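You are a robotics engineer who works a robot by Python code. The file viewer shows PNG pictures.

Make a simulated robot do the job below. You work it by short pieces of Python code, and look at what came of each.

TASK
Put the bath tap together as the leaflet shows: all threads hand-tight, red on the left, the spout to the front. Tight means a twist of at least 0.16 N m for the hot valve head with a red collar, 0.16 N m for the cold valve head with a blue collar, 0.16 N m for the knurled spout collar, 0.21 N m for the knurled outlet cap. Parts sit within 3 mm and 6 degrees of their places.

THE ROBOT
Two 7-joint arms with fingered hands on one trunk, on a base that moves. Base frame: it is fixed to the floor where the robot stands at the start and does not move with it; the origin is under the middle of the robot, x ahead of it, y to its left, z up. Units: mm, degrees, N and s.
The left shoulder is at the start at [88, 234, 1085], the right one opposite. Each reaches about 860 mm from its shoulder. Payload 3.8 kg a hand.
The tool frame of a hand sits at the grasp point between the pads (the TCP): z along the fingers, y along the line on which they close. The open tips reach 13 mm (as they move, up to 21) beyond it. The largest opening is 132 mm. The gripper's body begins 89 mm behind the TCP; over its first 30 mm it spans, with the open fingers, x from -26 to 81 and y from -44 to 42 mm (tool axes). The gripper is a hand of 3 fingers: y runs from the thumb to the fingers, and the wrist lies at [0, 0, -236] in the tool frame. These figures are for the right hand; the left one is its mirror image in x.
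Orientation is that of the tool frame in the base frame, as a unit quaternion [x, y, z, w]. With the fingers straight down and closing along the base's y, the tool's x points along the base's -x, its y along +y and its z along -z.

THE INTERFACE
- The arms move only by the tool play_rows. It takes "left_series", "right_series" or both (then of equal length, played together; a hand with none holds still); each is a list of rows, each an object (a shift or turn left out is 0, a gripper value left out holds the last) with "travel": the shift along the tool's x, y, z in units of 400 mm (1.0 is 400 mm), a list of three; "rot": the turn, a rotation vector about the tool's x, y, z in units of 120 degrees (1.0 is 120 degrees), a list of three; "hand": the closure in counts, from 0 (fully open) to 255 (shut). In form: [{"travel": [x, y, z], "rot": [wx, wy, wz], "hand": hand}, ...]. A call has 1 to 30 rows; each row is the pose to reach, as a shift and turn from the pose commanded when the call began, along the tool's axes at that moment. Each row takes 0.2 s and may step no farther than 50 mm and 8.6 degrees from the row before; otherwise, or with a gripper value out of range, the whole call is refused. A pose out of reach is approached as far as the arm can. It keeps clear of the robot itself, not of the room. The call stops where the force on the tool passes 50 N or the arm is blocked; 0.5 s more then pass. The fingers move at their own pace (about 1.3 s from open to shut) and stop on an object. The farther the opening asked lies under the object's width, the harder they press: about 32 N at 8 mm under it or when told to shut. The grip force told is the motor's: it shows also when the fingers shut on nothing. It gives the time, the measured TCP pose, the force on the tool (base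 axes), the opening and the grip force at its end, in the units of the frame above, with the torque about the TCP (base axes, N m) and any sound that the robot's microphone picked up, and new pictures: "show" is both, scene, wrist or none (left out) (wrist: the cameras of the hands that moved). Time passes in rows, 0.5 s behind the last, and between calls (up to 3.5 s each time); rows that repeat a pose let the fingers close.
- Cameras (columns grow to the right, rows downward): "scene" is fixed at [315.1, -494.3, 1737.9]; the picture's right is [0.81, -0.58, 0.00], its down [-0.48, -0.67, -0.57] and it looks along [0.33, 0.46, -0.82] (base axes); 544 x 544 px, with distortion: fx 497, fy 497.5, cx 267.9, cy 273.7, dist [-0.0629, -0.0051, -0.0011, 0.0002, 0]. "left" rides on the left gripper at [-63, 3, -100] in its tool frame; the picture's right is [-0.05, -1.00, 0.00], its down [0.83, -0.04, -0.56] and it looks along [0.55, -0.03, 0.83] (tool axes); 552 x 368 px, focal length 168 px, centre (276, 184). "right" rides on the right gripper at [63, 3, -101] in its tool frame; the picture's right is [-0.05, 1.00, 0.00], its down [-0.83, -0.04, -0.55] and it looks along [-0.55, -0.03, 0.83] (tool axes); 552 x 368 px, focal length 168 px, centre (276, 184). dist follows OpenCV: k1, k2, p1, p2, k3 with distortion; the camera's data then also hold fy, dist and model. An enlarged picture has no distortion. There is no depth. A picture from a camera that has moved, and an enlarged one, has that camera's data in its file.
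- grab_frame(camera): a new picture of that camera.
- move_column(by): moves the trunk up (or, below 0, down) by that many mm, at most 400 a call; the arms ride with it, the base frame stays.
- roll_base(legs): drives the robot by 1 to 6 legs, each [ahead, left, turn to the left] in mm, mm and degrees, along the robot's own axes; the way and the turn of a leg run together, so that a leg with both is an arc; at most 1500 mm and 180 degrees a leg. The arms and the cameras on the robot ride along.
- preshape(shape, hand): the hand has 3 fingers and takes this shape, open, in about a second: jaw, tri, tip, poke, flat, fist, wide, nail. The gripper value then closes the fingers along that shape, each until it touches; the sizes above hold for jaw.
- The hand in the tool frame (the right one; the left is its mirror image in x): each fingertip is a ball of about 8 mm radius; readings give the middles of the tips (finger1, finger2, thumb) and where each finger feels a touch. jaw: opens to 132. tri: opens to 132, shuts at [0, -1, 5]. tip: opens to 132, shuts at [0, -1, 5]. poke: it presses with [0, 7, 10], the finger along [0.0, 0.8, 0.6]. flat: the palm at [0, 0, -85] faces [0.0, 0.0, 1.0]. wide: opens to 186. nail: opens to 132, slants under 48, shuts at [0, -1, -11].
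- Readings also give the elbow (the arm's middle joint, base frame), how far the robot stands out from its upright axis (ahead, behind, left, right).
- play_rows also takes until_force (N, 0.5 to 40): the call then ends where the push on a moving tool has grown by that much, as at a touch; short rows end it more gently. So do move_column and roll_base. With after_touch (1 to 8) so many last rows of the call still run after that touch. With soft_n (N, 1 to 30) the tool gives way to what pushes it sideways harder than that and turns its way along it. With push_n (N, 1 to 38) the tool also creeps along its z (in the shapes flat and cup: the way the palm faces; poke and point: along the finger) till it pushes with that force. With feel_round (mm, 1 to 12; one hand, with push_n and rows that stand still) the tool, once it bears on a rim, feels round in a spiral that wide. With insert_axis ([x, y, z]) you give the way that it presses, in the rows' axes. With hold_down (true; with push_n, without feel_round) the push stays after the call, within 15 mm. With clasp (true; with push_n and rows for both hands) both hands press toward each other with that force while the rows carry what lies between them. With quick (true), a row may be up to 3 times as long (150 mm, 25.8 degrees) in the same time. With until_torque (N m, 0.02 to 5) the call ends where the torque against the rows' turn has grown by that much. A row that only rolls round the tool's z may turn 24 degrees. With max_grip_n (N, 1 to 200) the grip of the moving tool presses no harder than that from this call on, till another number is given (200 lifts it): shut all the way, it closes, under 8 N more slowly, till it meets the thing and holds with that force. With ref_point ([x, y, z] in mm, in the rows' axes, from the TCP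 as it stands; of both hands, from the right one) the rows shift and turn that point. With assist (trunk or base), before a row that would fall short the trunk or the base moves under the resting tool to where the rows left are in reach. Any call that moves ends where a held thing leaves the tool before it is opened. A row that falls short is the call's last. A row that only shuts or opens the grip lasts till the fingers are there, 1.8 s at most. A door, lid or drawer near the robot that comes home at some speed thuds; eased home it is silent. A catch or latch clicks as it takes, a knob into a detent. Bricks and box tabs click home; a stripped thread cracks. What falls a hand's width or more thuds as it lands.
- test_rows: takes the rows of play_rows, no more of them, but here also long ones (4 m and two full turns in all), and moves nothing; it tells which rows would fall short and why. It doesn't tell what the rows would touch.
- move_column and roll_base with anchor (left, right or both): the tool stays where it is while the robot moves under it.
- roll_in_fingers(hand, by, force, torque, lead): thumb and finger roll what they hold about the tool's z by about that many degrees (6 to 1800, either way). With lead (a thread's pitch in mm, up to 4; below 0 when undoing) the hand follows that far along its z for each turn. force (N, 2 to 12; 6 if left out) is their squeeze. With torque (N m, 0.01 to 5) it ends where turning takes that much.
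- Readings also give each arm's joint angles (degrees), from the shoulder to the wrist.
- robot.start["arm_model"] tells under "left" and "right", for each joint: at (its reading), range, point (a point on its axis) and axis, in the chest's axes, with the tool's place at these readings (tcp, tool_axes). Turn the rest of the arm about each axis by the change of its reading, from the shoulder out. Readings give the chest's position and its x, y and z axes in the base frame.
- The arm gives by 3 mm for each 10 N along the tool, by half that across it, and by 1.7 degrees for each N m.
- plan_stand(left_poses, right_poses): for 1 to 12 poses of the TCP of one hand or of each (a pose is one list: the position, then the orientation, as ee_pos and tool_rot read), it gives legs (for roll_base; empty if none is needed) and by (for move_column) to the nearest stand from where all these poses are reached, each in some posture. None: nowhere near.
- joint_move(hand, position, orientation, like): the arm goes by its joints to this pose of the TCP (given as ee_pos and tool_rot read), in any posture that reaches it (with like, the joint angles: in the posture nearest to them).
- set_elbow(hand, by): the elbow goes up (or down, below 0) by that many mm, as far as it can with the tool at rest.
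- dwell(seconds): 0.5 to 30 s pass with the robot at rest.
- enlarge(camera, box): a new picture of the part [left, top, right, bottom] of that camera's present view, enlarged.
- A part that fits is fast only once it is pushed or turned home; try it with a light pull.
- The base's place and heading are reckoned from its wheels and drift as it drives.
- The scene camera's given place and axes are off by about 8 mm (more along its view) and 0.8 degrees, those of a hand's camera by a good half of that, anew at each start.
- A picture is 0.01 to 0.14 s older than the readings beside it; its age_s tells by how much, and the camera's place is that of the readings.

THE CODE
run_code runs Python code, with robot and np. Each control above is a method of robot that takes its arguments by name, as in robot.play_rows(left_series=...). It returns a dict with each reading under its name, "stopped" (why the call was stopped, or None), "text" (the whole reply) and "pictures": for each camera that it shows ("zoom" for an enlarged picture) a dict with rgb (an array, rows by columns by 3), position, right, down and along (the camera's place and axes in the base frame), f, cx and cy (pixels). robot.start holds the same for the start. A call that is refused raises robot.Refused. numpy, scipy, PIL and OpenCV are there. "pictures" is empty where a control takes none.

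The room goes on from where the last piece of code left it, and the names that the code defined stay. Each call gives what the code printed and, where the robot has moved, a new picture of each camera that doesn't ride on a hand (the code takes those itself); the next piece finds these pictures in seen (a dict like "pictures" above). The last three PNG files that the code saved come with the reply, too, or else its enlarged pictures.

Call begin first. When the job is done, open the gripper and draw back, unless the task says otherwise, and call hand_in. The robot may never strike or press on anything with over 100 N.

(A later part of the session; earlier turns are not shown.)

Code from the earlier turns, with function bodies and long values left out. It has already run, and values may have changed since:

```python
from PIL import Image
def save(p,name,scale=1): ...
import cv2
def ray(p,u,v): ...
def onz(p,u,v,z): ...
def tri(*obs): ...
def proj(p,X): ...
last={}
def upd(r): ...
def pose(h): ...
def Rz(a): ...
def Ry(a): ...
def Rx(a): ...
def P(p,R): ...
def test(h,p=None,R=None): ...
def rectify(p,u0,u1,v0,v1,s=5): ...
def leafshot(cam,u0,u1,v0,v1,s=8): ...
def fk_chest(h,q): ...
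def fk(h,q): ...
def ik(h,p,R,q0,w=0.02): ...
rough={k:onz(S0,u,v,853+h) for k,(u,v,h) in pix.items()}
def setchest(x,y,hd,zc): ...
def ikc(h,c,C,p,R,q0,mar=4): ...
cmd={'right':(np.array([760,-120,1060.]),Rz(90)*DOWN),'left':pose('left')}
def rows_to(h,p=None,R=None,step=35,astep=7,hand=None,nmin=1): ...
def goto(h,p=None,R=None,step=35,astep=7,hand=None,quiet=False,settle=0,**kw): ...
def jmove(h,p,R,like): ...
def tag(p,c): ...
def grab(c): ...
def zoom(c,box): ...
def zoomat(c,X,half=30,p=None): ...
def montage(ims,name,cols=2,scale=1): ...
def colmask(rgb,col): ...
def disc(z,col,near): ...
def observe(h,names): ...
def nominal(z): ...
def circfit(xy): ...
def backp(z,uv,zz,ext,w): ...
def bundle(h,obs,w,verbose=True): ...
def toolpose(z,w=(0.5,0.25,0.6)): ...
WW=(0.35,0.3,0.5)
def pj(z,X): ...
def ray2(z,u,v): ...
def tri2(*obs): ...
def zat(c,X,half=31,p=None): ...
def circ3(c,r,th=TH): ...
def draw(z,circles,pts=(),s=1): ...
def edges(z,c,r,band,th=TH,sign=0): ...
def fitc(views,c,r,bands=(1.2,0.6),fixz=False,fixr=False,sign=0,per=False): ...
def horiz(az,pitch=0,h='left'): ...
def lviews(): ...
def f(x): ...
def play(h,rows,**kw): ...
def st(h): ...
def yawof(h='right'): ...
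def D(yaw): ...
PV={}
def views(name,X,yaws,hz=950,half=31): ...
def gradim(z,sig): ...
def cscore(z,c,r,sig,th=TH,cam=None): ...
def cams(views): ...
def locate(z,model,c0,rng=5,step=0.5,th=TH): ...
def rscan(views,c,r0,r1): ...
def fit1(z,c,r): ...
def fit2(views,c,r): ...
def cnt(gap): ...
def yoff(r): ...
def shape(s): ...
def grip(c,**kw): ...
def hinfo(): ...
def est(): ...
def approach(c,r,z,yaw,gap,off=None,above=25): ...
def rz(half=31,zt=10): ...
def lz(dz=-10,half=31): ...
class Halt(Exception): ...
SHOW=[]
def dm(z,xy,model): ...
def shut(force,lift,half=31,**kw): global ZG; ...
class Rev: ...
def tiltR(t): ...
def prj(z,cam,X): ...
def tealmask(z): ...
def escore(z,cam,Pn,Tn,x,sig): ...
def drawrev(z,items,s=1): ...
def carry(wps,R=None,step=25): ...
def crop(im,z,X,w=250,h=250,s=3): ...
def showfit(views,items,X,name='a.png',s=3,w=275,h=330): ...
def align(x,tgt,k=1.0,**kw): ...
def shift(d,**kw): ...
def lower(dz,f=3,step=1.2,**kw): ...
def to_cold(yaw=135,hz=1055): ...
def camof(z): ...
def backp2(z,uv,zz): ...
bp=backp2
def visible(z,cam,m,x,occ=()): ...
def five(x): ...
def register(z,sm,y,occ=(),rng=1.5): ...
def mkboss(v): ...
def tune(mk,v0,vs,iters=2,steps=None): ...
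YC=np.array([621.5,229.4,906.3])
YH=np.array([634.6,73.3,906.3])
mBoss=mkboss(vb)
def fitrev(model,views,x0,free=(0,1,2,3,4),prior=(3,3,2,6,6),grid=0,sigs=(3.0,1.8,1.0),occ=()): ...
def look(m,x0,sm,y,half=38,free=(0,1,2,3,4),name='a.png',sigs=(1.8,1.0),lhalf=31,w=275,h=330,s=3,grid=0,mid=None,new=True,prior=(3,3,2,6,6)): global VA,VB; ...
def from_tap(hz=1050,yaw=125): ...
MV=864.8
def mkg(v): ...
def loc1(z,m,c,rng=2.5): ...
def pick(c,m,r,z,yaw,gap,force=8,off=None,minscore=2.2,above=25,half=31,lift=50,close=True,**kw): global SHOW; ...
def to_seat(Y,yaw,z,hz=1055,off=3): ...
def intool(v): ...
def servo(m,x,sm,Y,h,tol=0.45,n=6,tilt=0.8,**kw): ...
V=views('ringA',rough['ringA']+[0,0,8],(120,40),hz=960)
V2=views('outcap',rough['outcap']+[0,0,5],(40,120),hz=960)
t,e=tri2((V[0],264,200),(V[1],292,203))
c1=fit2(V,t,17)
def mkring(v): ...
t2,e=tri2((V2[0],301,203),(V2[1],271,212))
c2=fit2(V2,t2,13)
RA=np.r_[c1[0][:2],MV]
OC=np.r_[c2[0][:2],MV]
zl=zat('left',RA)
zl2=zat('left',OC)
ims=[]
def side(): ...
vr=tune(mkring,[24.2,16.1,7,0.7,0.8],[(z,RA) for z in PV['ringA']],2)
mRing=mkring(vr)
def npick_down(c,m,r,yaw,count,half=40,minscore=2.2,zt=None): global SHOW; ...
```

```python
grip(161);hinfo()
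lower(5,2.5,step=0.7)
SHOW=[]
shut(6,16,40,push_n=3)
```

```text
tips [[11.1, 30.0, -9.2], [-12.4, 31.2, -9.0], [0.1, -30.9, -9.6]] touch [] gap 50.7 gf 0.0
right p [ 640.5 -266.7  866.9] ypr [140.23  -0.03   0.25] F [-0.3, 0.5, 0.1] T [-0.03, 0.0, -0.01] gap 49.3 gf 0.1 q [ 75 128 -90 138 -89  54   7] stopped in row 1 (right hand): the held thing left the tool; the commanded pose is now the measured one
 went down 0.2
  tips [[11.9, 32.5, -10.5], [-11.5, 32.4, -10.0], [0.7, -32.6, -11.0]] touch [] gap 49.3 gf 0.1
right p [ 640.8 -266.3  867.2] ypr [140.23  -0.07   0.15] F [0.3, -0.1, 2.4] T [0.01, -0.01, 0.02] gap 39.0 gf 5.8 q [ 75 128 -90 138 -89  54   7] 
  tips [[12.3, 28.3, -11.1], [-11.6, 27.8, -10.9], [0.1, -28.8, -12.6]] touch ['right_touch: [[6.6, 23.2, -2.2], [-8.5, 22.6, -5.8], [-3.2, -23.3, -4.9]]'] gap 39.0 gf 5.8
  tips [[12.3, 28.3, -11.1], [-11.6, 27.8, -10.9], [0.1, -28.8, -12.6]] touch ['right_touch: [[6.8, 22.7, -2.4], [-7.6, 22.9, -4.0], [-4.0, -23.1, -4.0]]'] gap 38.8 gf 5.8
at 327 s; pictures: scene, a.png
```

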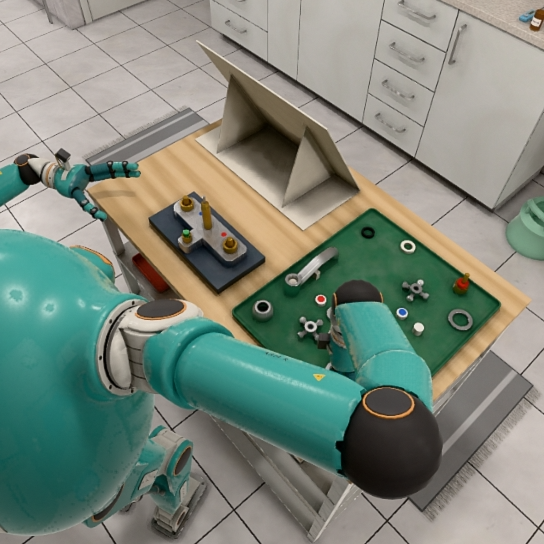

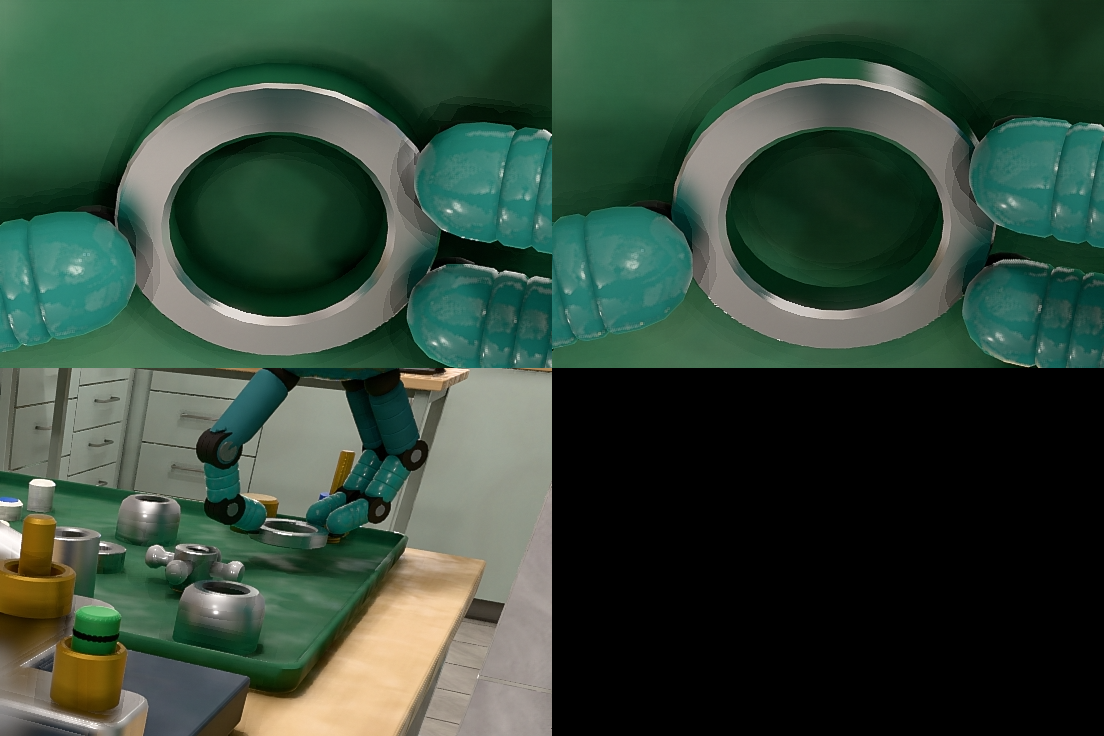

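```python
lower(18,2.5,step=1.5)
grip(160);hinfo()
r=play('right',[{'hand':160}]*2);hinfo()
lower(5,3,step=0.7)
```

```text
right p [ 641.6 -266.9  867.4] ypr [140.23  -0.07   0.15] F [0.2, 0.0, 0.4] T [0.03, 0.02, 0.02] gap 38.8 gf 5.6 q [ 74 128 -89 138 -89  54   7] stopped in row 13 (right hand): the force on the tool changed by as much as was asked; the commanded pose now 
 went down 15.8
  tips [[12.3, 28.3, -11.1], [-11.6, 27.8, -10.9], [0.1, -28.8, -12.6]] touch ['right_touch: [[7.1, 23.5, -2.9], [-8.6, 24.1, -4.7], [-3.7, -22.3, -4.1]]'] gap 38.8 gf 5.6
  tips [[12.5, 32.1, -9.7], [-13.1, 32.3, -9.6], [0.3, -34.5, -10.9]] touch [] gap 49.5 gf 0.1
  tips [[12.9, 33.2, -10.3], [-13.1, 32.3, -9.6], [0.3, -34.5, -10.9]] touch [] gap 49.5 gf 0.0
right p [ 641.2 -266.7  862.1] ypr [140.12  -0.07   0.15] F [-0.2, -1.1, 3.0] T [-0.05, 0.02, -0.01] gap 49.1 gf 0.1 q [ 74 128 -89 138 -90  53   8] 
 went down 5.3
  tips [[12.1, 31.7, -10.6], [-13.1, 32.3, -9.6], [0.3, -34.5, -10.9]] touch ['right_touch: [[11.9, 29.1, -1.7], -, [1.2, -28.9, -1.4]]'] gap 49.1 gf 0.1
at 333 s; pictures: scene
```

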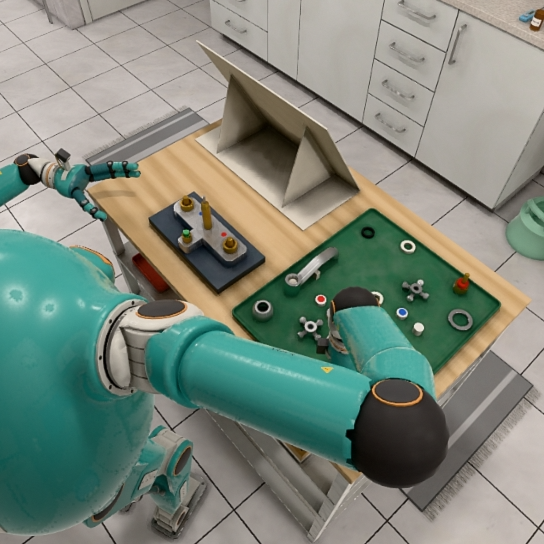

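```python
SHOW=[]
shut(6,24,40,push_n=3)
```

```text
right p [ 640.4 -267.   862.7] ypr [140.12  -0.07   0.15] F [0.2, -1.4, 1.6] T [0.0, 0.0, -0.01] gap 40.1 gf 6.6 q [ 74 128 -89 138 -90  53   8] 
  tips [[11.7, 28.7, -10.6], [-12.5, 27.7, -10.8], [-0.2, -31.3, -11.9]] touch ['right_touch: [[10.5, 23.0, -8.1], [-9.2, 21.4, -9.9], [-1.6, -23.9, -11.0]]'] gap 40.1 gf 6.6
  tips [[11.6, 28.7, -10.9], [-11.5, 29.2, -10.8], [0.8, -28.8, -11.5]] touch ['right_touch: [[7.7, 23.6, -9.0], [-8.6, 23.4, -9.5], [-1.0, -21.7, -11.4]]'] gap 40.9 gf 6.3
at 335 s; pictures: scene, a.png
```

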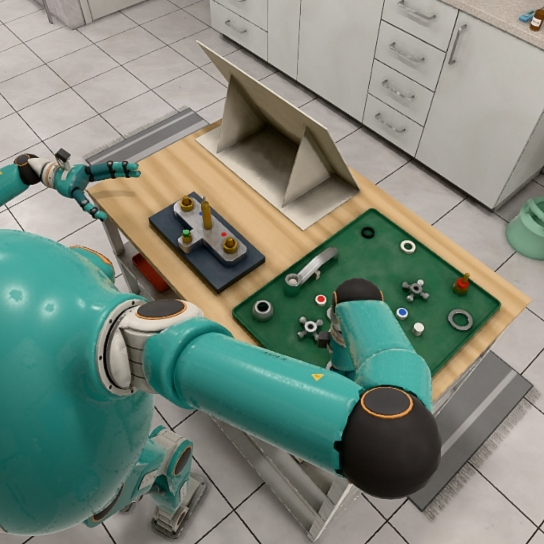

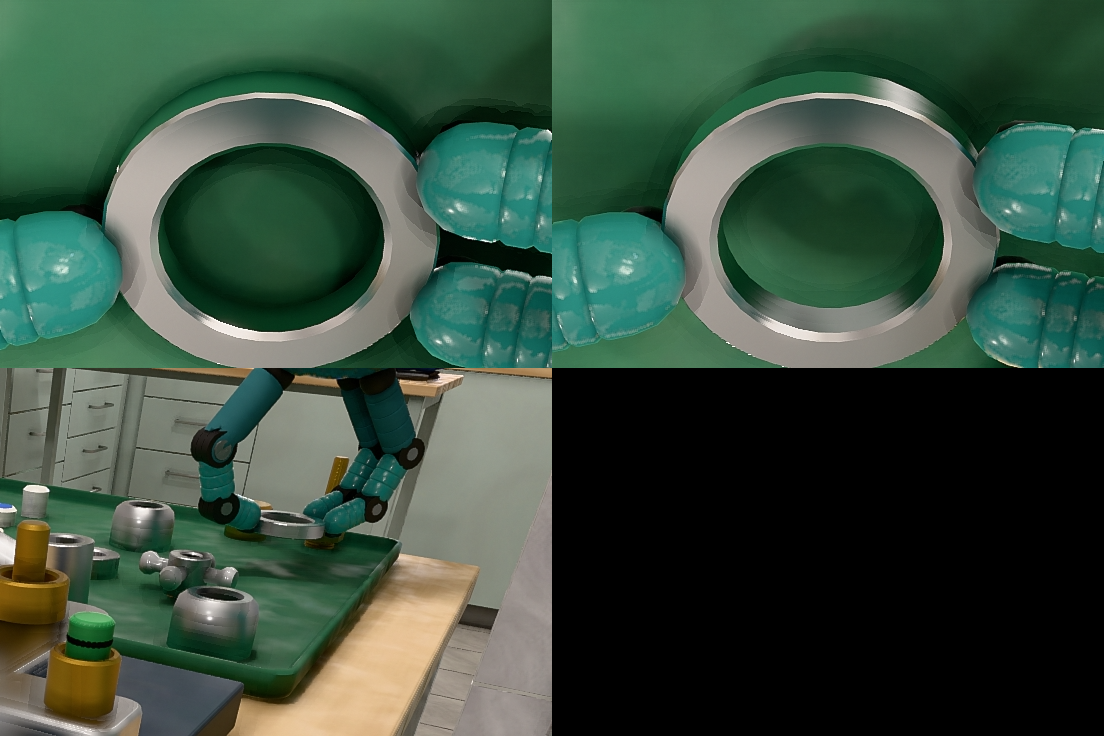

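```python
carry([[641,-267,960],[690,-180,1000]],D(130))
to_seat(YH,125,942,hz=1010,off=1.2)
x=look(mRing,intool([0,1.2,-3]),mBoss,YH,half=50,sigs=(3,1.8,1),s=2,mid=YH+[0,0,28])
```

```text
right p [635.6  72.9 940.6] ypr [124.97  -0.05  -0.1 ] F [-0.7, 0.2, -0.2] T [0.0, 0.01, 0.03] gap 39.9 gf 6.1 q [ 94  64 -65 122 -86  92  74] 
  tips [[11.6, 28.0, -10.5], [-12.6, 28.6, -11.2], [-0.7, -28.8, -11.8]] touch ['right_touch: [[8.3, 23.1, -10.3], [-9.8, 22.9, -10.0], [-0.6, -22.0, -9.8]]'] gap 39.9 gf 6.1
part [634.64  71.73 943.01   0.28   1.36] [4.0, 2.7] in tool [ 0.44  0.39 -1.87] | reg [(array([-1.  ,  0.66]), np.float64(1.9)), (array([-0.57,  1.07]), np.float64(2.6))] | d [ 0.04 -1.57 36.71]
at 344 s; pictures: scene, a.png
```

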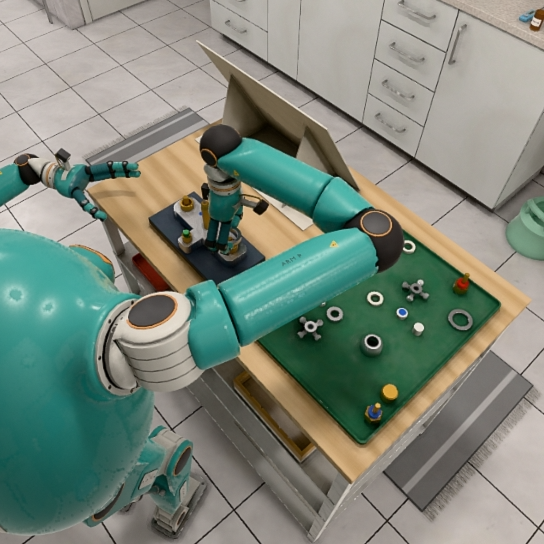

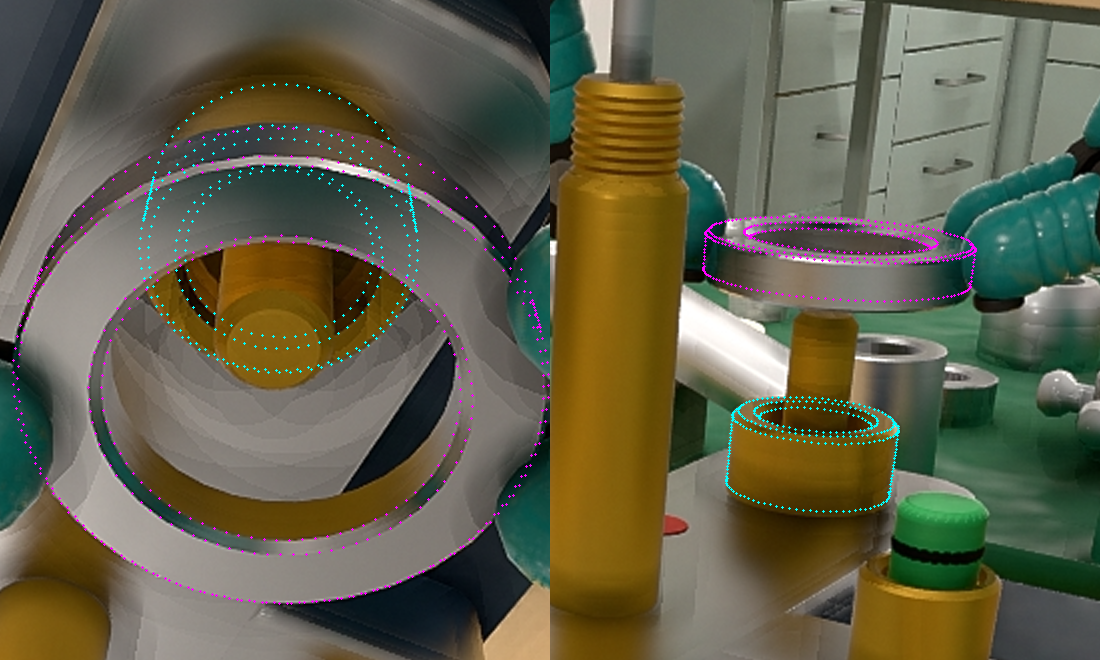

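```python
mRing=mkring([24,16.2,8,0.5,1.0]);x[2]-=1
x=servo(mRing,x,mBoss,YH,13+2.5,half=50,s=2,mid=YH+[0,0,16],n=4)
```

```text
part [635.57  73.16 921.89   0.5   -0.69] [4.1, 3.0] in tool [ 0.41  0.49 -1.01] | reg [(array([-0.56,  1.58]), np.float64(2.2)), (array([-0.57,  0.92]), np.float64(3.2))] | d [ 0.97 -0.14 15.59]
part [635.48  72.96 921.92   0.43  -0.74] [4.3, 2.9] in tool [ 0.49  0.51 -1.14] | reg [(array([-0.42,  1.74]), np.float64(2.4)), (array([-0.47,  0.9 ]), np.float64(3.2))] | d [ 0.88 -0.34 15.62]
part [634.65  73.6  922.63  -0.04  -0.59] [4.3, 3.2] in tool [ 0.65  0.54 -1.35] | reg [(array([0.08, 1.21]), np.float64(2.5)), (array([-0.56,  0.98]), np.float64(3.0))] | d [ 0.05  0.3  16.33]
at 347 s; pictures: scene, a.png
```

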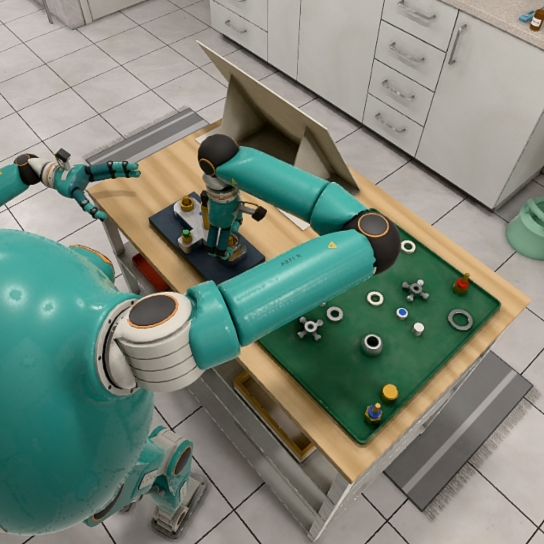

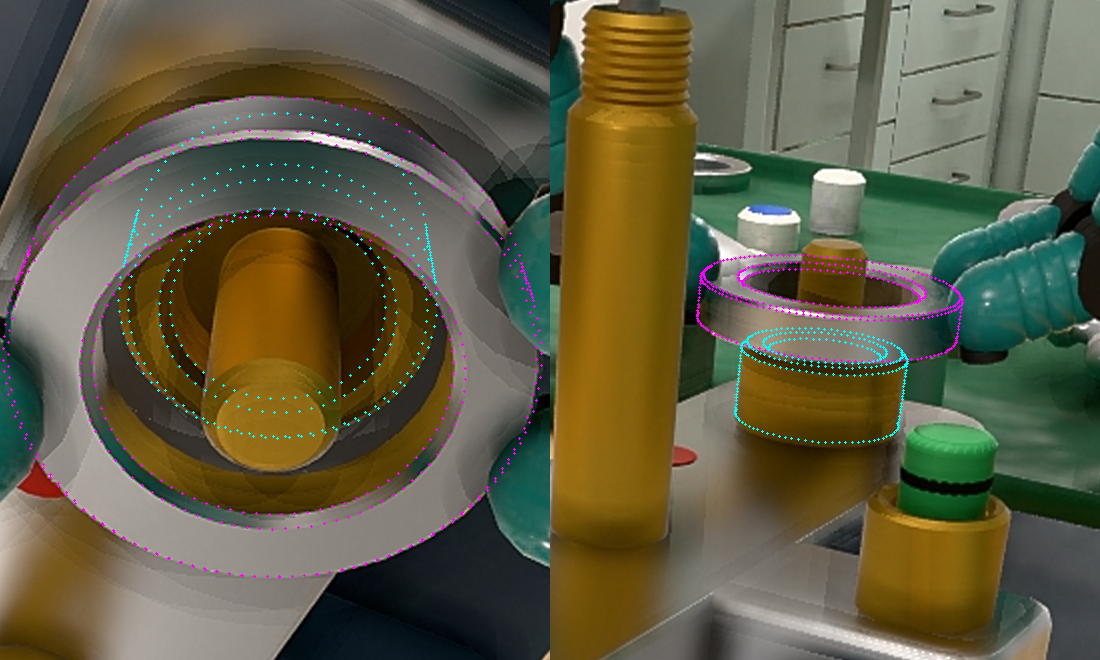

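```python
lower(19,4)
montage([rz(50,5),lz(0)],'a.png',2)
```

```text
right p [634.7  75.9 904.3] ypr [125.07   0.86  -0.83] F [-0.1, -0.9, 0.7] T [0.02, 0.02, 0.0] gap 40.2 gf 6.2 q [ 90  62 -68 122 -92  89  75] stopped in row 17 (right hand): the force on the tool changed by as much as was asked; the commanded pose now 
 went down 17.0
  tips [[11.7, 28.0, -10.9], [-12.6, 28.6, -11.2], [-0.7, -28.8, -11.8]] touch ['right_touch: [[8.1, 22.8, -9.4], [-9.8, 23.0, -10.0], [-1.4, -21.6, -10.8]]'] gap 40.2 gf 6.2
at 351 s; pictures: scene, a.png
```

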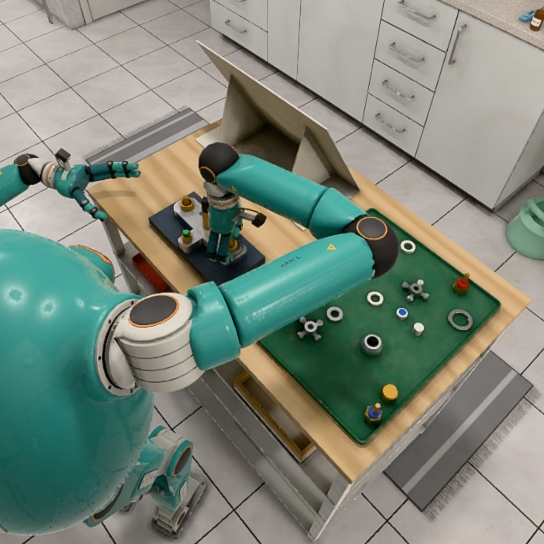

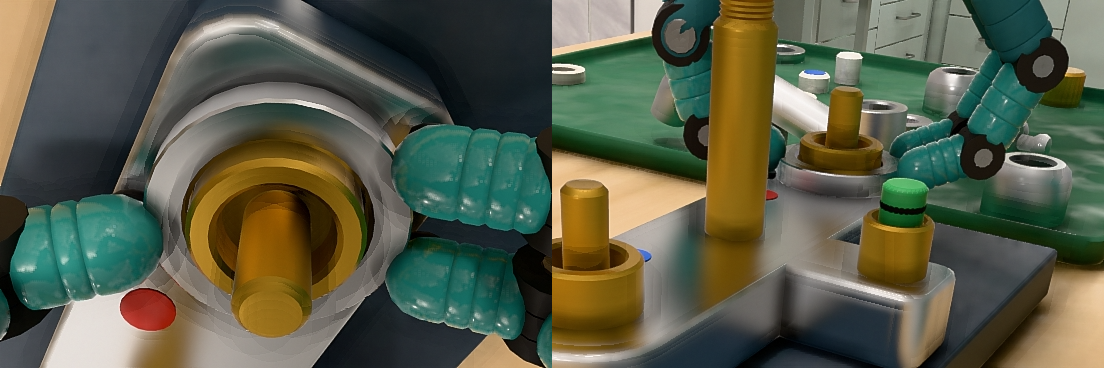

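```python
def release(c,up=45,dz=1.0):
    shift([0,0,dz],settle=0)
    grip(c);play('right',[{'hand':int(c)}]);hinfo()
    r=shift([0,0,up],until_force=5)
release(157,50)
ims=[zat('right',YH+[0,0,8],36),zat('left',YH+[0,0,8])]
from_tap(1030);shape('tip');grip(0)
V=views('black',rough['black']+[0,0,8],(125,45),hz=950)
V2=views('ringB',rough['ringB']+[0,0,8],(45,125),hz=962);st('right')
montage(ims+V+V2,'a.png',2)
```

```text
tips [[11.3, 31.8, -9.3], [-12.4, 33.2, -8.8], [-0.2, -34.9, -9.7]] touch ['right_touch: [[7.5, 29.1, -0.7], -, -]'] gap 50.5 gf 0.1
right p [ 920.2 -326.2  962.1] ypr [125.23  -0.05  -0.1 ] F [0.5, -0.6, -0.3] T [-0.02, -0.02, -0.02] gap 130.7 gf 0.0 q [ 74  96 -60  63 -78  89 -19]
at 370 s; pictures: scene, a.png
```

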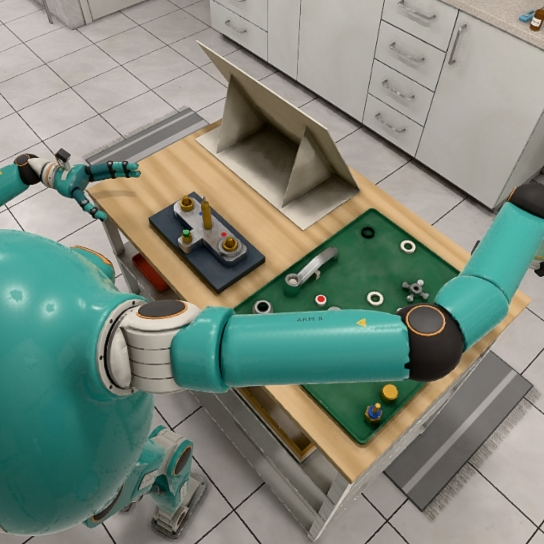

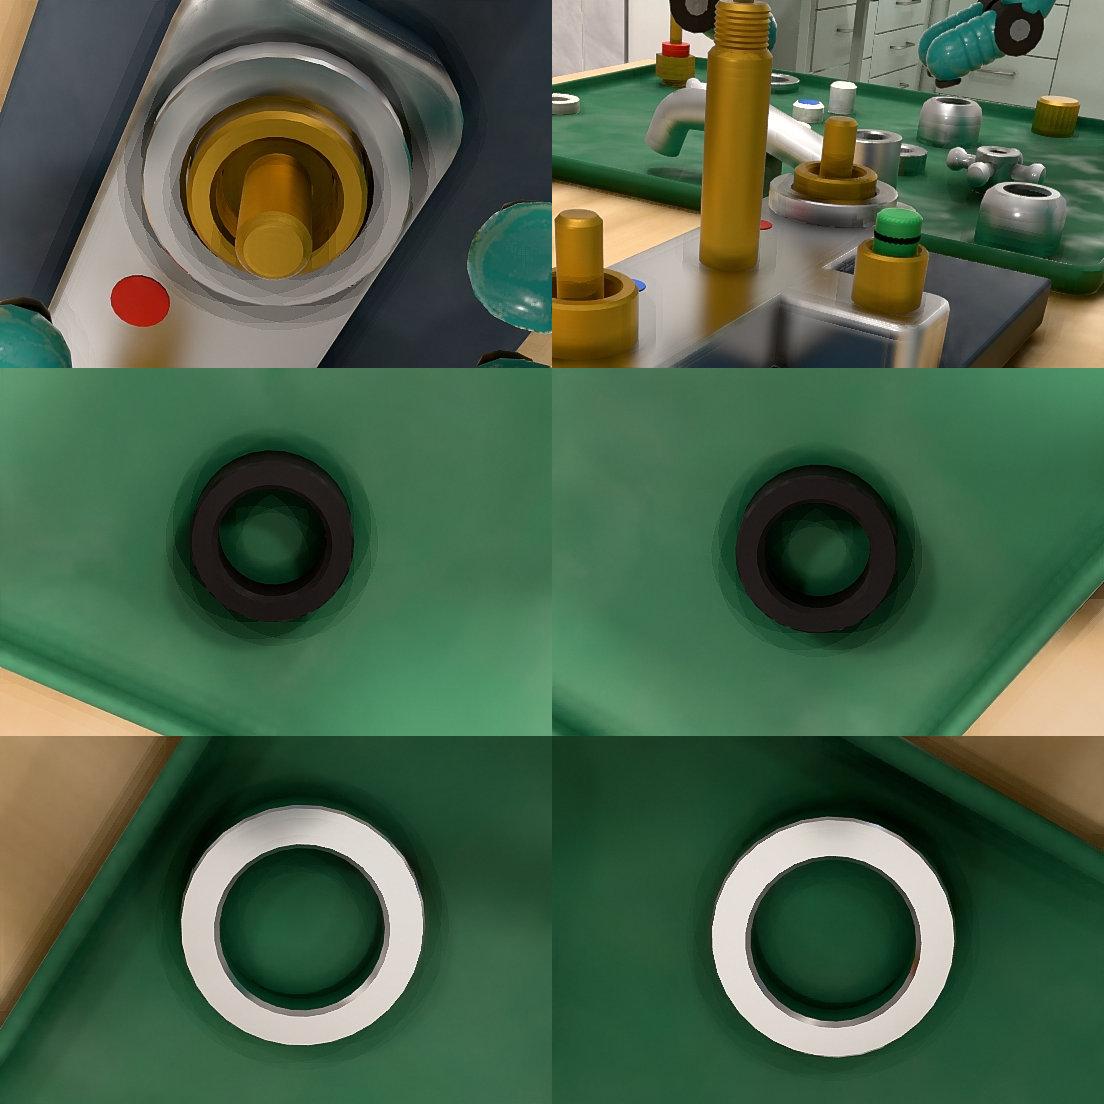

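```python
def loc2(V,m,uv):
    X=bp(V[0],[uv],MV+m.o[-1,0])[0];R=[loc1(z,m,[X[0],X[1],MV]) for z in V];print([(r[0][:2],r[1]) for r in R])
    return np.r_[np.mean([r[0][:2] for r in R],0),MV]
RB=loc2(V2,mRing,(302,192))
mBlack=mkring([15,9.8,8,0.6,1.0])
BK=loc2(V,mBlack,(272,174))
vk=tune(mkring,[15,9.8,8,0.6,1.0],[(z,BK) for z in V],3);mBlack=mkring(vk)
montage([drawrev(z,[(mBlack,BK)],2) for z in V],'b.png',1)
goto('right',[RB[0],RB[1],965],D(95),quiet=True)
npick_down(RB,mRing,24,95,159)
```

```text
[(array([ 917.94, -323.11]), 5.4), (array([ 918.04, -324.72]), 5.4)]
[(array([925.24, -46.47]), 2.6), (array([924.63, -47.06]), 2.6)]
[15.   9.9  8.   0.6  1. ] 2.7010749654607
[15.   9.9  8.   0.6  1. ] 2.7029941373922846
[15.   9.9  8.   0.6  1. ] 2.7029941373922846
 hover [ 0.41 -0.42] 4.8 in tool [ 1.58  0.88 19.83]
 hover [ 0.51 -0.87] 4.6 in tool [ 1.71  0.93 19.93]
 hover [ 0.78 -0.26] 4.9 in tool [-0.56  0.33 20.2 ]
right p [ 919.  -326.   863.6] ypr [95.11  0.    0.  ] F [0.2, -0.2, 0.5] T [0.0, 0.0, 0.01] gap 50.0 gf 0.0 q [ 64  92 -62  63 -76  76  12] stopped in row 17 (right hand): the force on the tool changed by as much as was asked; the commanded pose now 
 went down 21.1
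  tips [[12.5, 32.8, -9.5], [-11.8, 33.5, -10.0], [-0.3, -33.8, -10.5]] touch ['right_touch: [[10.5, 29.2, -1.5], -, -]'] gap 50.0 gf 0.0
 down [ 0.   -0.44] 4.5 in tool [-1.6   0.73 -0.98]
at 383 s; pictures: scene, b.png, a.png
```

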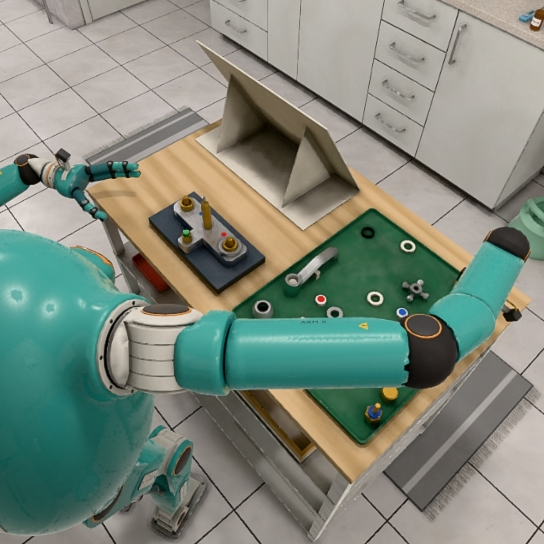

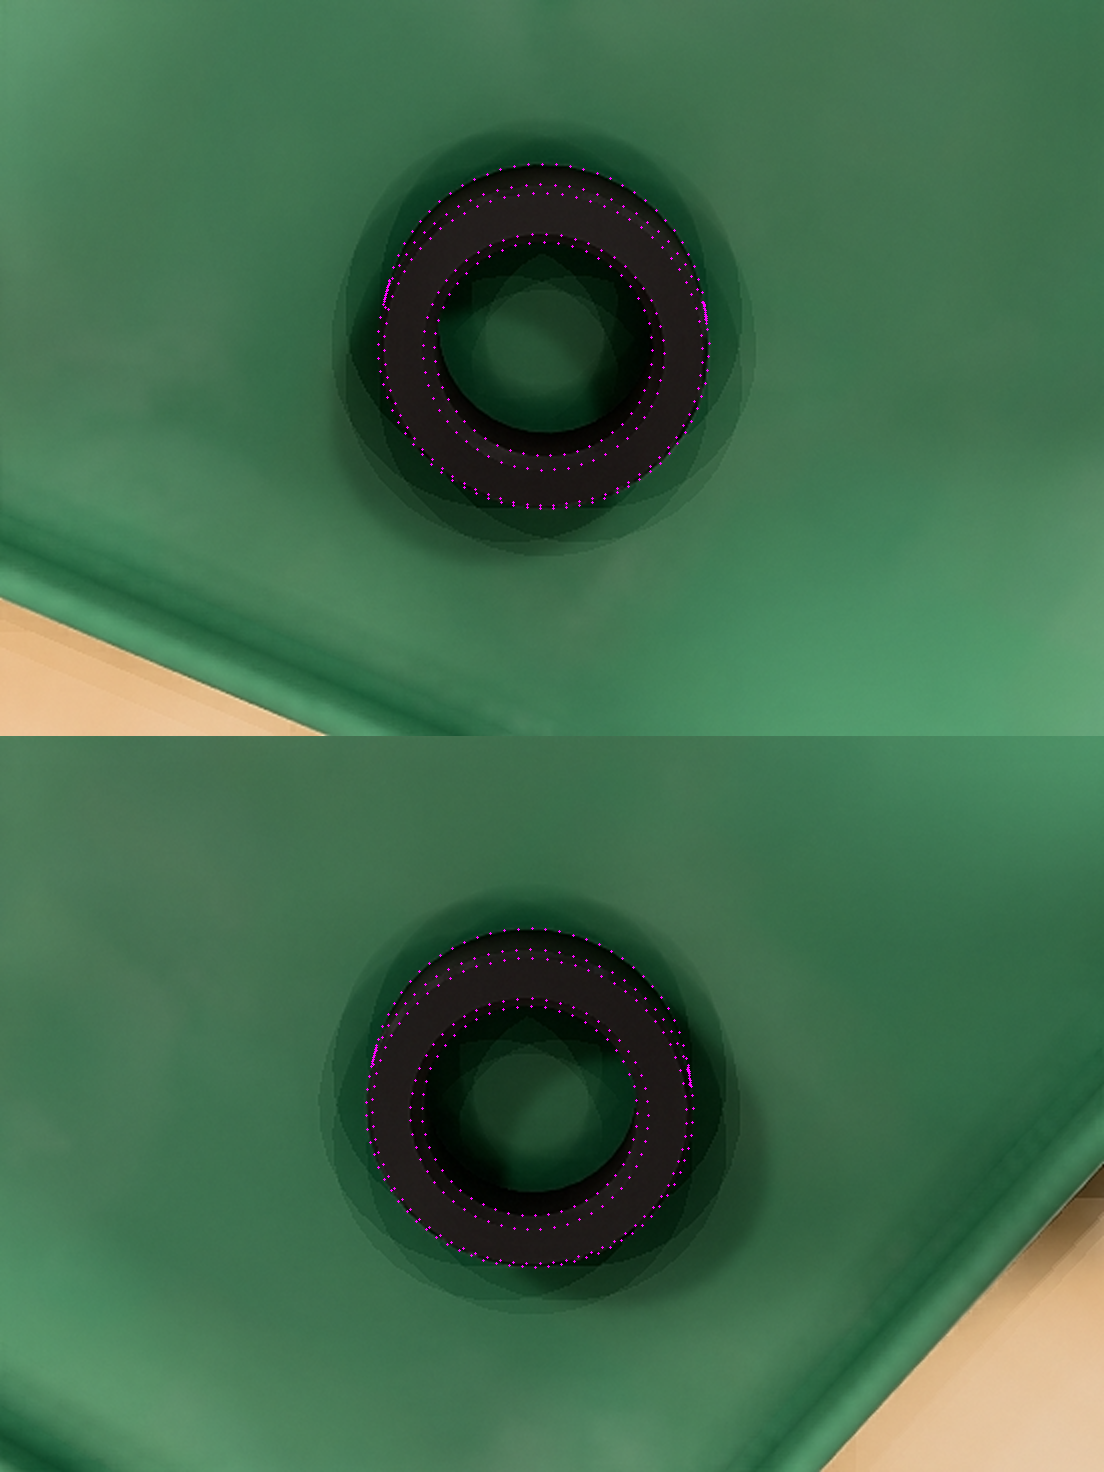

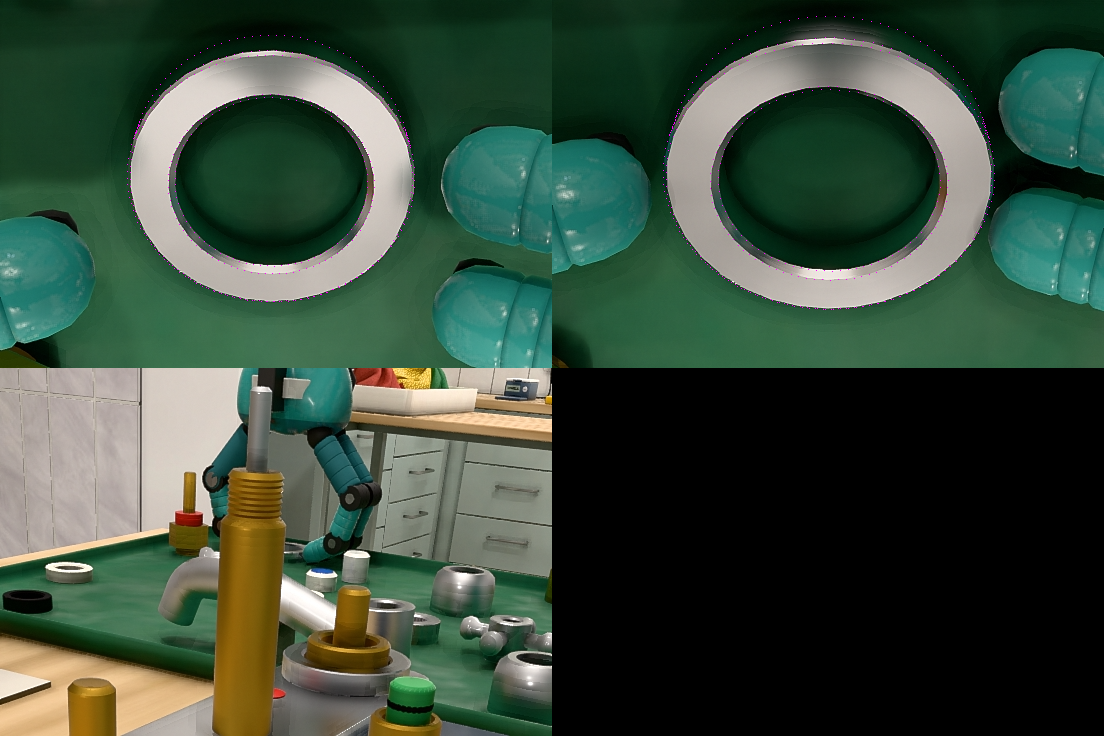

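```python
def nshut(force=6,lift=24,half=40):
    global SHOW
    play('right',[{}]*4,push_n=3);st('right');SHOW=[]
    shut(force,lift,half,push_n=3)
nshut()
```

```text
right p [ 918.9 -326.   863.3] ypr [94.94  0.    0.  ] F [-0.5, -0.2, 3.1] T [-0.05, 0.07, 0.0] gap 49.9 gf 0.0 q [ 64  92 -62  63 -76  76  12] 
right p [ 919.1 -326.   863.5] ypr [95.11  0.    0.  ] F [-0.1, 0.1, 0.6] T [0.01, -0.01, 0.0] gap 39.3 gf 1.7 q [ 64  92 -62  63 -76  76  12] 
  tips [[12.3, 26.8, -9.5], [-12.4, 28.0, -10.0], [0.2, -31.1, -10.6]] touch ['right_touch: [[9.3, 19.7, -9.9], [-10.9, 21.6, -6.4], [-1.7, -22.6, -10.1]]'] gap 39.3 gf 1.7
  tips [[11.6, 27.2, -10.9], [-12.0, 28.7, -10.7], [-1.0, -28.6, -11.9]] touch ['right_touch: [[9.3, 21.1, -10.4], [-9.7, 22.0, -9.6], [-1.3, -22.8, -10.4]]'] gap 39.4 gf 5.1
at 386 s; pictures: scene, a.png
```

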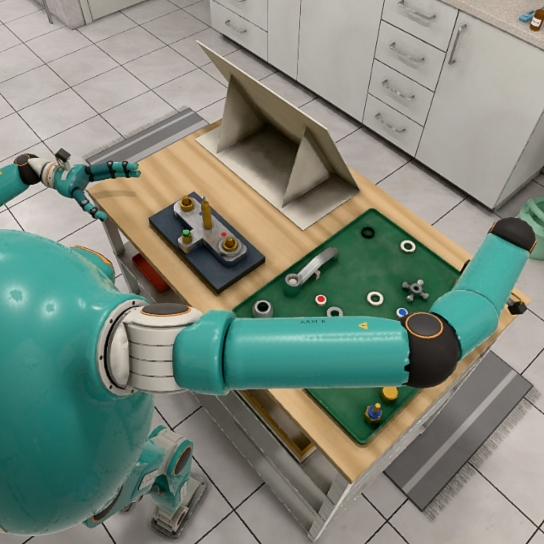

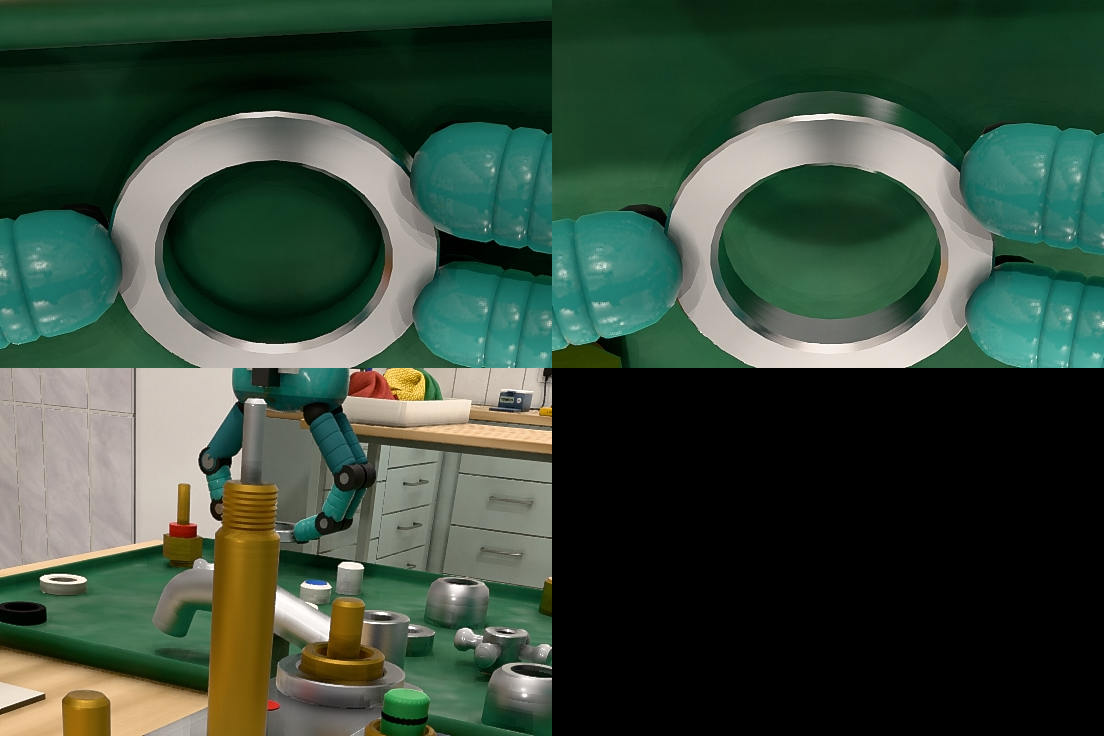

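```python
carry([[919,-326,980]])
to_seat(YC,138,945,off=1.0)
x=look(mRing,intool([-1,1.0,-1.5]),mBoss,YC,half=50,lhalf=40,sigs=(3,1.8,1),s=2,mid=YC+[0,0,28],name='b.png')
x=servo(mRing,x,mBoss,YC,13+2.5,half=50,s=2,mid=YC+[0,0,16],n=5)
```

```text
right p [623.1 232.6 945. ] ypr [137.8    0.07  -0.15] F [-0.2, 0.2, -0.1] T [-0.03, 0.0, 0.0] gap 39.0 gf 5.9 q [106  38 -72  93 -87  92  60] 
  tips [[11.7, 26.6, -10.8], [-12.0, 28.7, -10.7], [0.4, -29.2, -10.9]] touch ['right_touch: [[9.0, 19.5, -11.3], [-10.2, 22.5, -10.1], [-1.1, -22.4, -9.5]]'] gap 39.0 gf 5.9
part [620.91 233.3  945.59  -1.58   0.89] [3.1, 3.6] in tool [-2.56 -0.1  -0.7 ] | reg [(array([0.09, 0.35]), np.float64(2.7)), (array([-0.36,  0.2 ]), np.float64(3.3))] | d [-0.59  3.9  39.29]
part [621.27 227.32 920.97   0.45  -0.22] [2.8, 3.4] in tool [-2.87 -0.24  0.04] | reg [(array([-0.6 ,  0.73]), np.float64(2.1)), (array([-0.47,  0.85]), np.float64(3.2))] | d [-0.23 -2.08 14.67]
part [620.79 228.68 921.48   0.72   0.23] [3.0, 3.2] in tool [-2.93  0.04 -0.11] | reg [(array([-0.61,  0.66]), np.float64(2.2)), (array([-0.47,  0.87]), np.float64(3.4))] | d [-0.71 -0.72 15.18]
part [622.03 229.77 921.57   0.69  -0.04] [2.9, 3.2] in tool [-2.83 -0.05 -0.15] | reg [(array([-0.2 ,  0.64]), np.float64(2.0)), (array([-0.49,  0.55]), np.float64(3.4))] | d [ 0.53  0.37 15.27]
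part [622.02 229.77 921.55   0.74  -0.1 ] [3.0, 3.2] in tool [-2.83 -0.05 -0.11] | reg [(array([0.01, 0.71]), np.float64(2.2)), (array([-0.48,  0.55]), np.float64(3.4))] | d [ 0.52  0.37 15.25]
part [621.18 229.3  921.63   0.73  -0.24] [2.6, 3.4] in tool [-2.95 -0.1   0.28] | reg [(array([-0.39,  0.52]), np.float64(2.2)), (array([-0.47,  1.4 ]), np.float64(3.4))] | d [-0.32 -0.1  15.33]
at 405 s; pictures: scene, b.png, a.png
```

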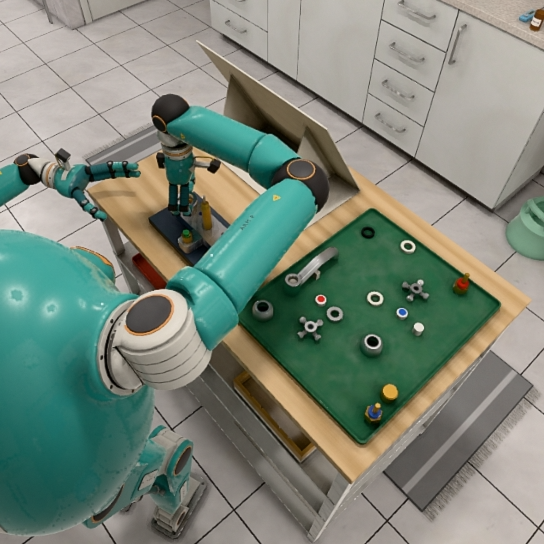

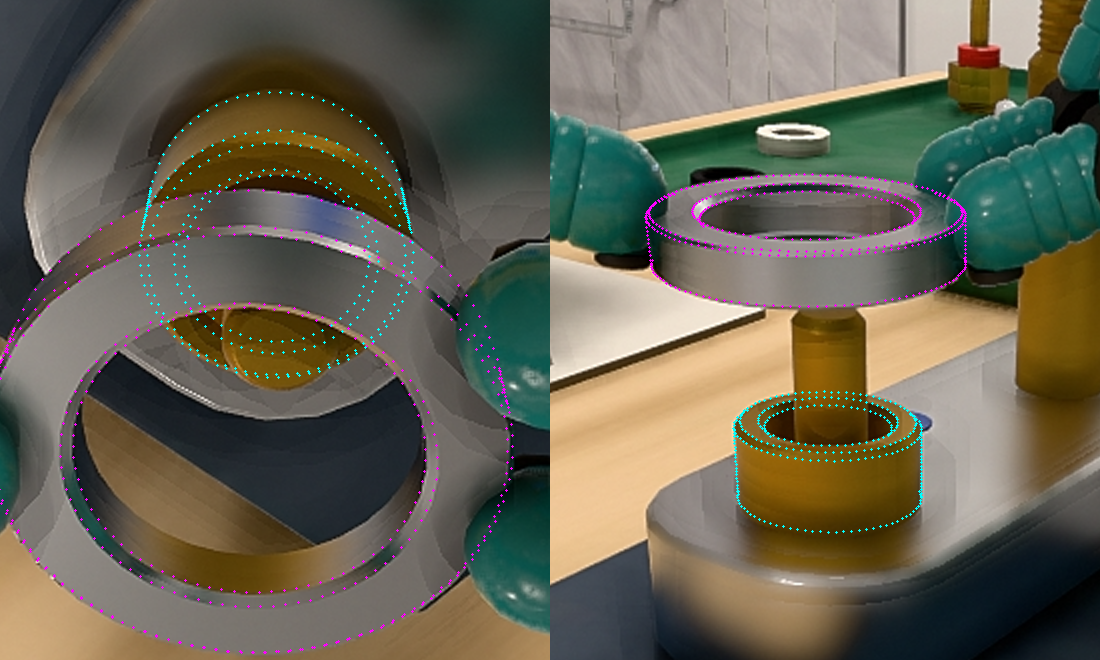

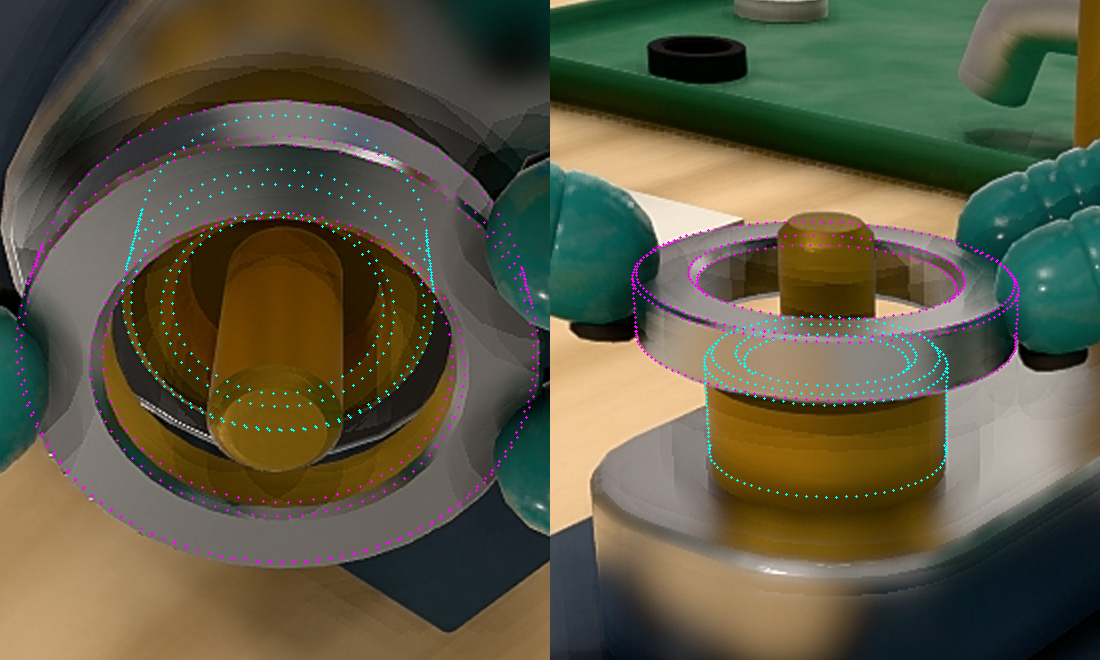

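```python
z0=cmd['right'][0][2]
lower(19,4)
ims=[rz(50,5),lz(0)]
if z0-pose('right')[0][2]>13.5:
    release(157,50);ims+=[zat('right',YC+[0,0,8],36),zat('left',YC+[0,0,8])]
montage(ims,'a.png',2)
```

```text
right p [623.9 228.3 904.8] ypr [137.81  -0.54  -1.39] F [0.5, -0.3, 2.2] T [0.04, 0.06, 0.02] gap 39.0 gf 6.0 q [102  38 -74  95 -91  87  61] 
 went down 17.7
  tips [[12.2, 26.1, -11.0], [-12.0, 28.7, -10.7], [-0.1, -29.1, -12.6]] touch ['right_touch: [[9.3, 21.7, -11.1], [-9.7, 22.5, -9.3], [-2.3, -22.9, -7.6]]'] gap 39.0 gf 6.0
  tips [[11.9, 32.4, -10.1], [-12.2, 33.4, -8.5], [0.3, -35.5, -9.4]] touch ['right_touch: [-, [-8.9, 30.1, 0.2], -]'] gap 50.0 gf 0.1
at 413 s; pictures: scene, a.png
```

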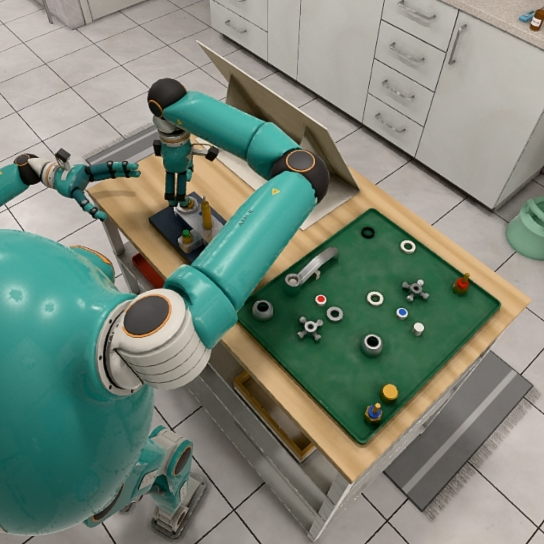

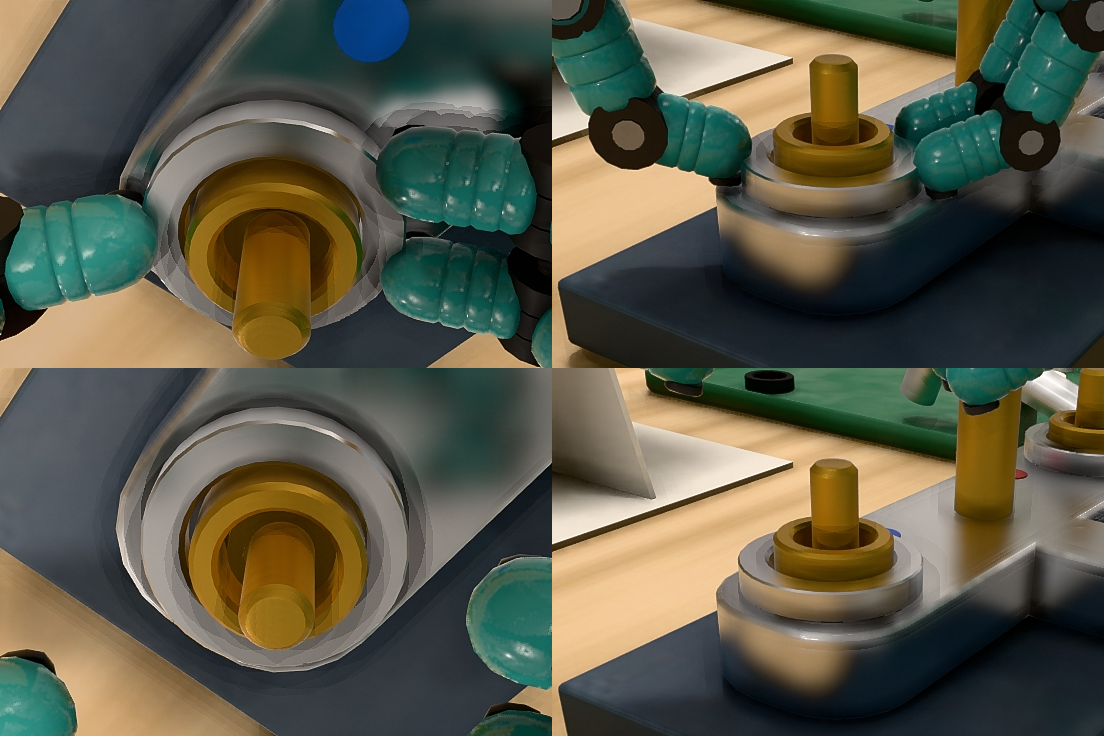

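```python
from_tap(1060)
YP=np.array([628.1,151.3,906.3])
lp=zat('left',YP+[0,0,50],42);lp2=zat('left',YP+[0,0,75])
im=cv2.resize(lp['rgb'],None,fx=3,fy=3,interpolation=cv2.INTER_CUBIC)
for h in range(0,101,5):
    for r in(-10,0,10):
        u,v=(pj(lp,YP+[0.82*r,0.57*r,h])[0]+.5)*3-.5;cv2.circle(im,(int(u),int(v)),2,(255,0,255),-1)
    if h%10==0: cv2.putText(im,str(h),(int(u)-50,int(v)),0,0.6,(255,0,255),2)
Image.fromarray(im[:,500:1200]).save('a.png')
```

```text
at 418 s; pictures: scene, a.png
```

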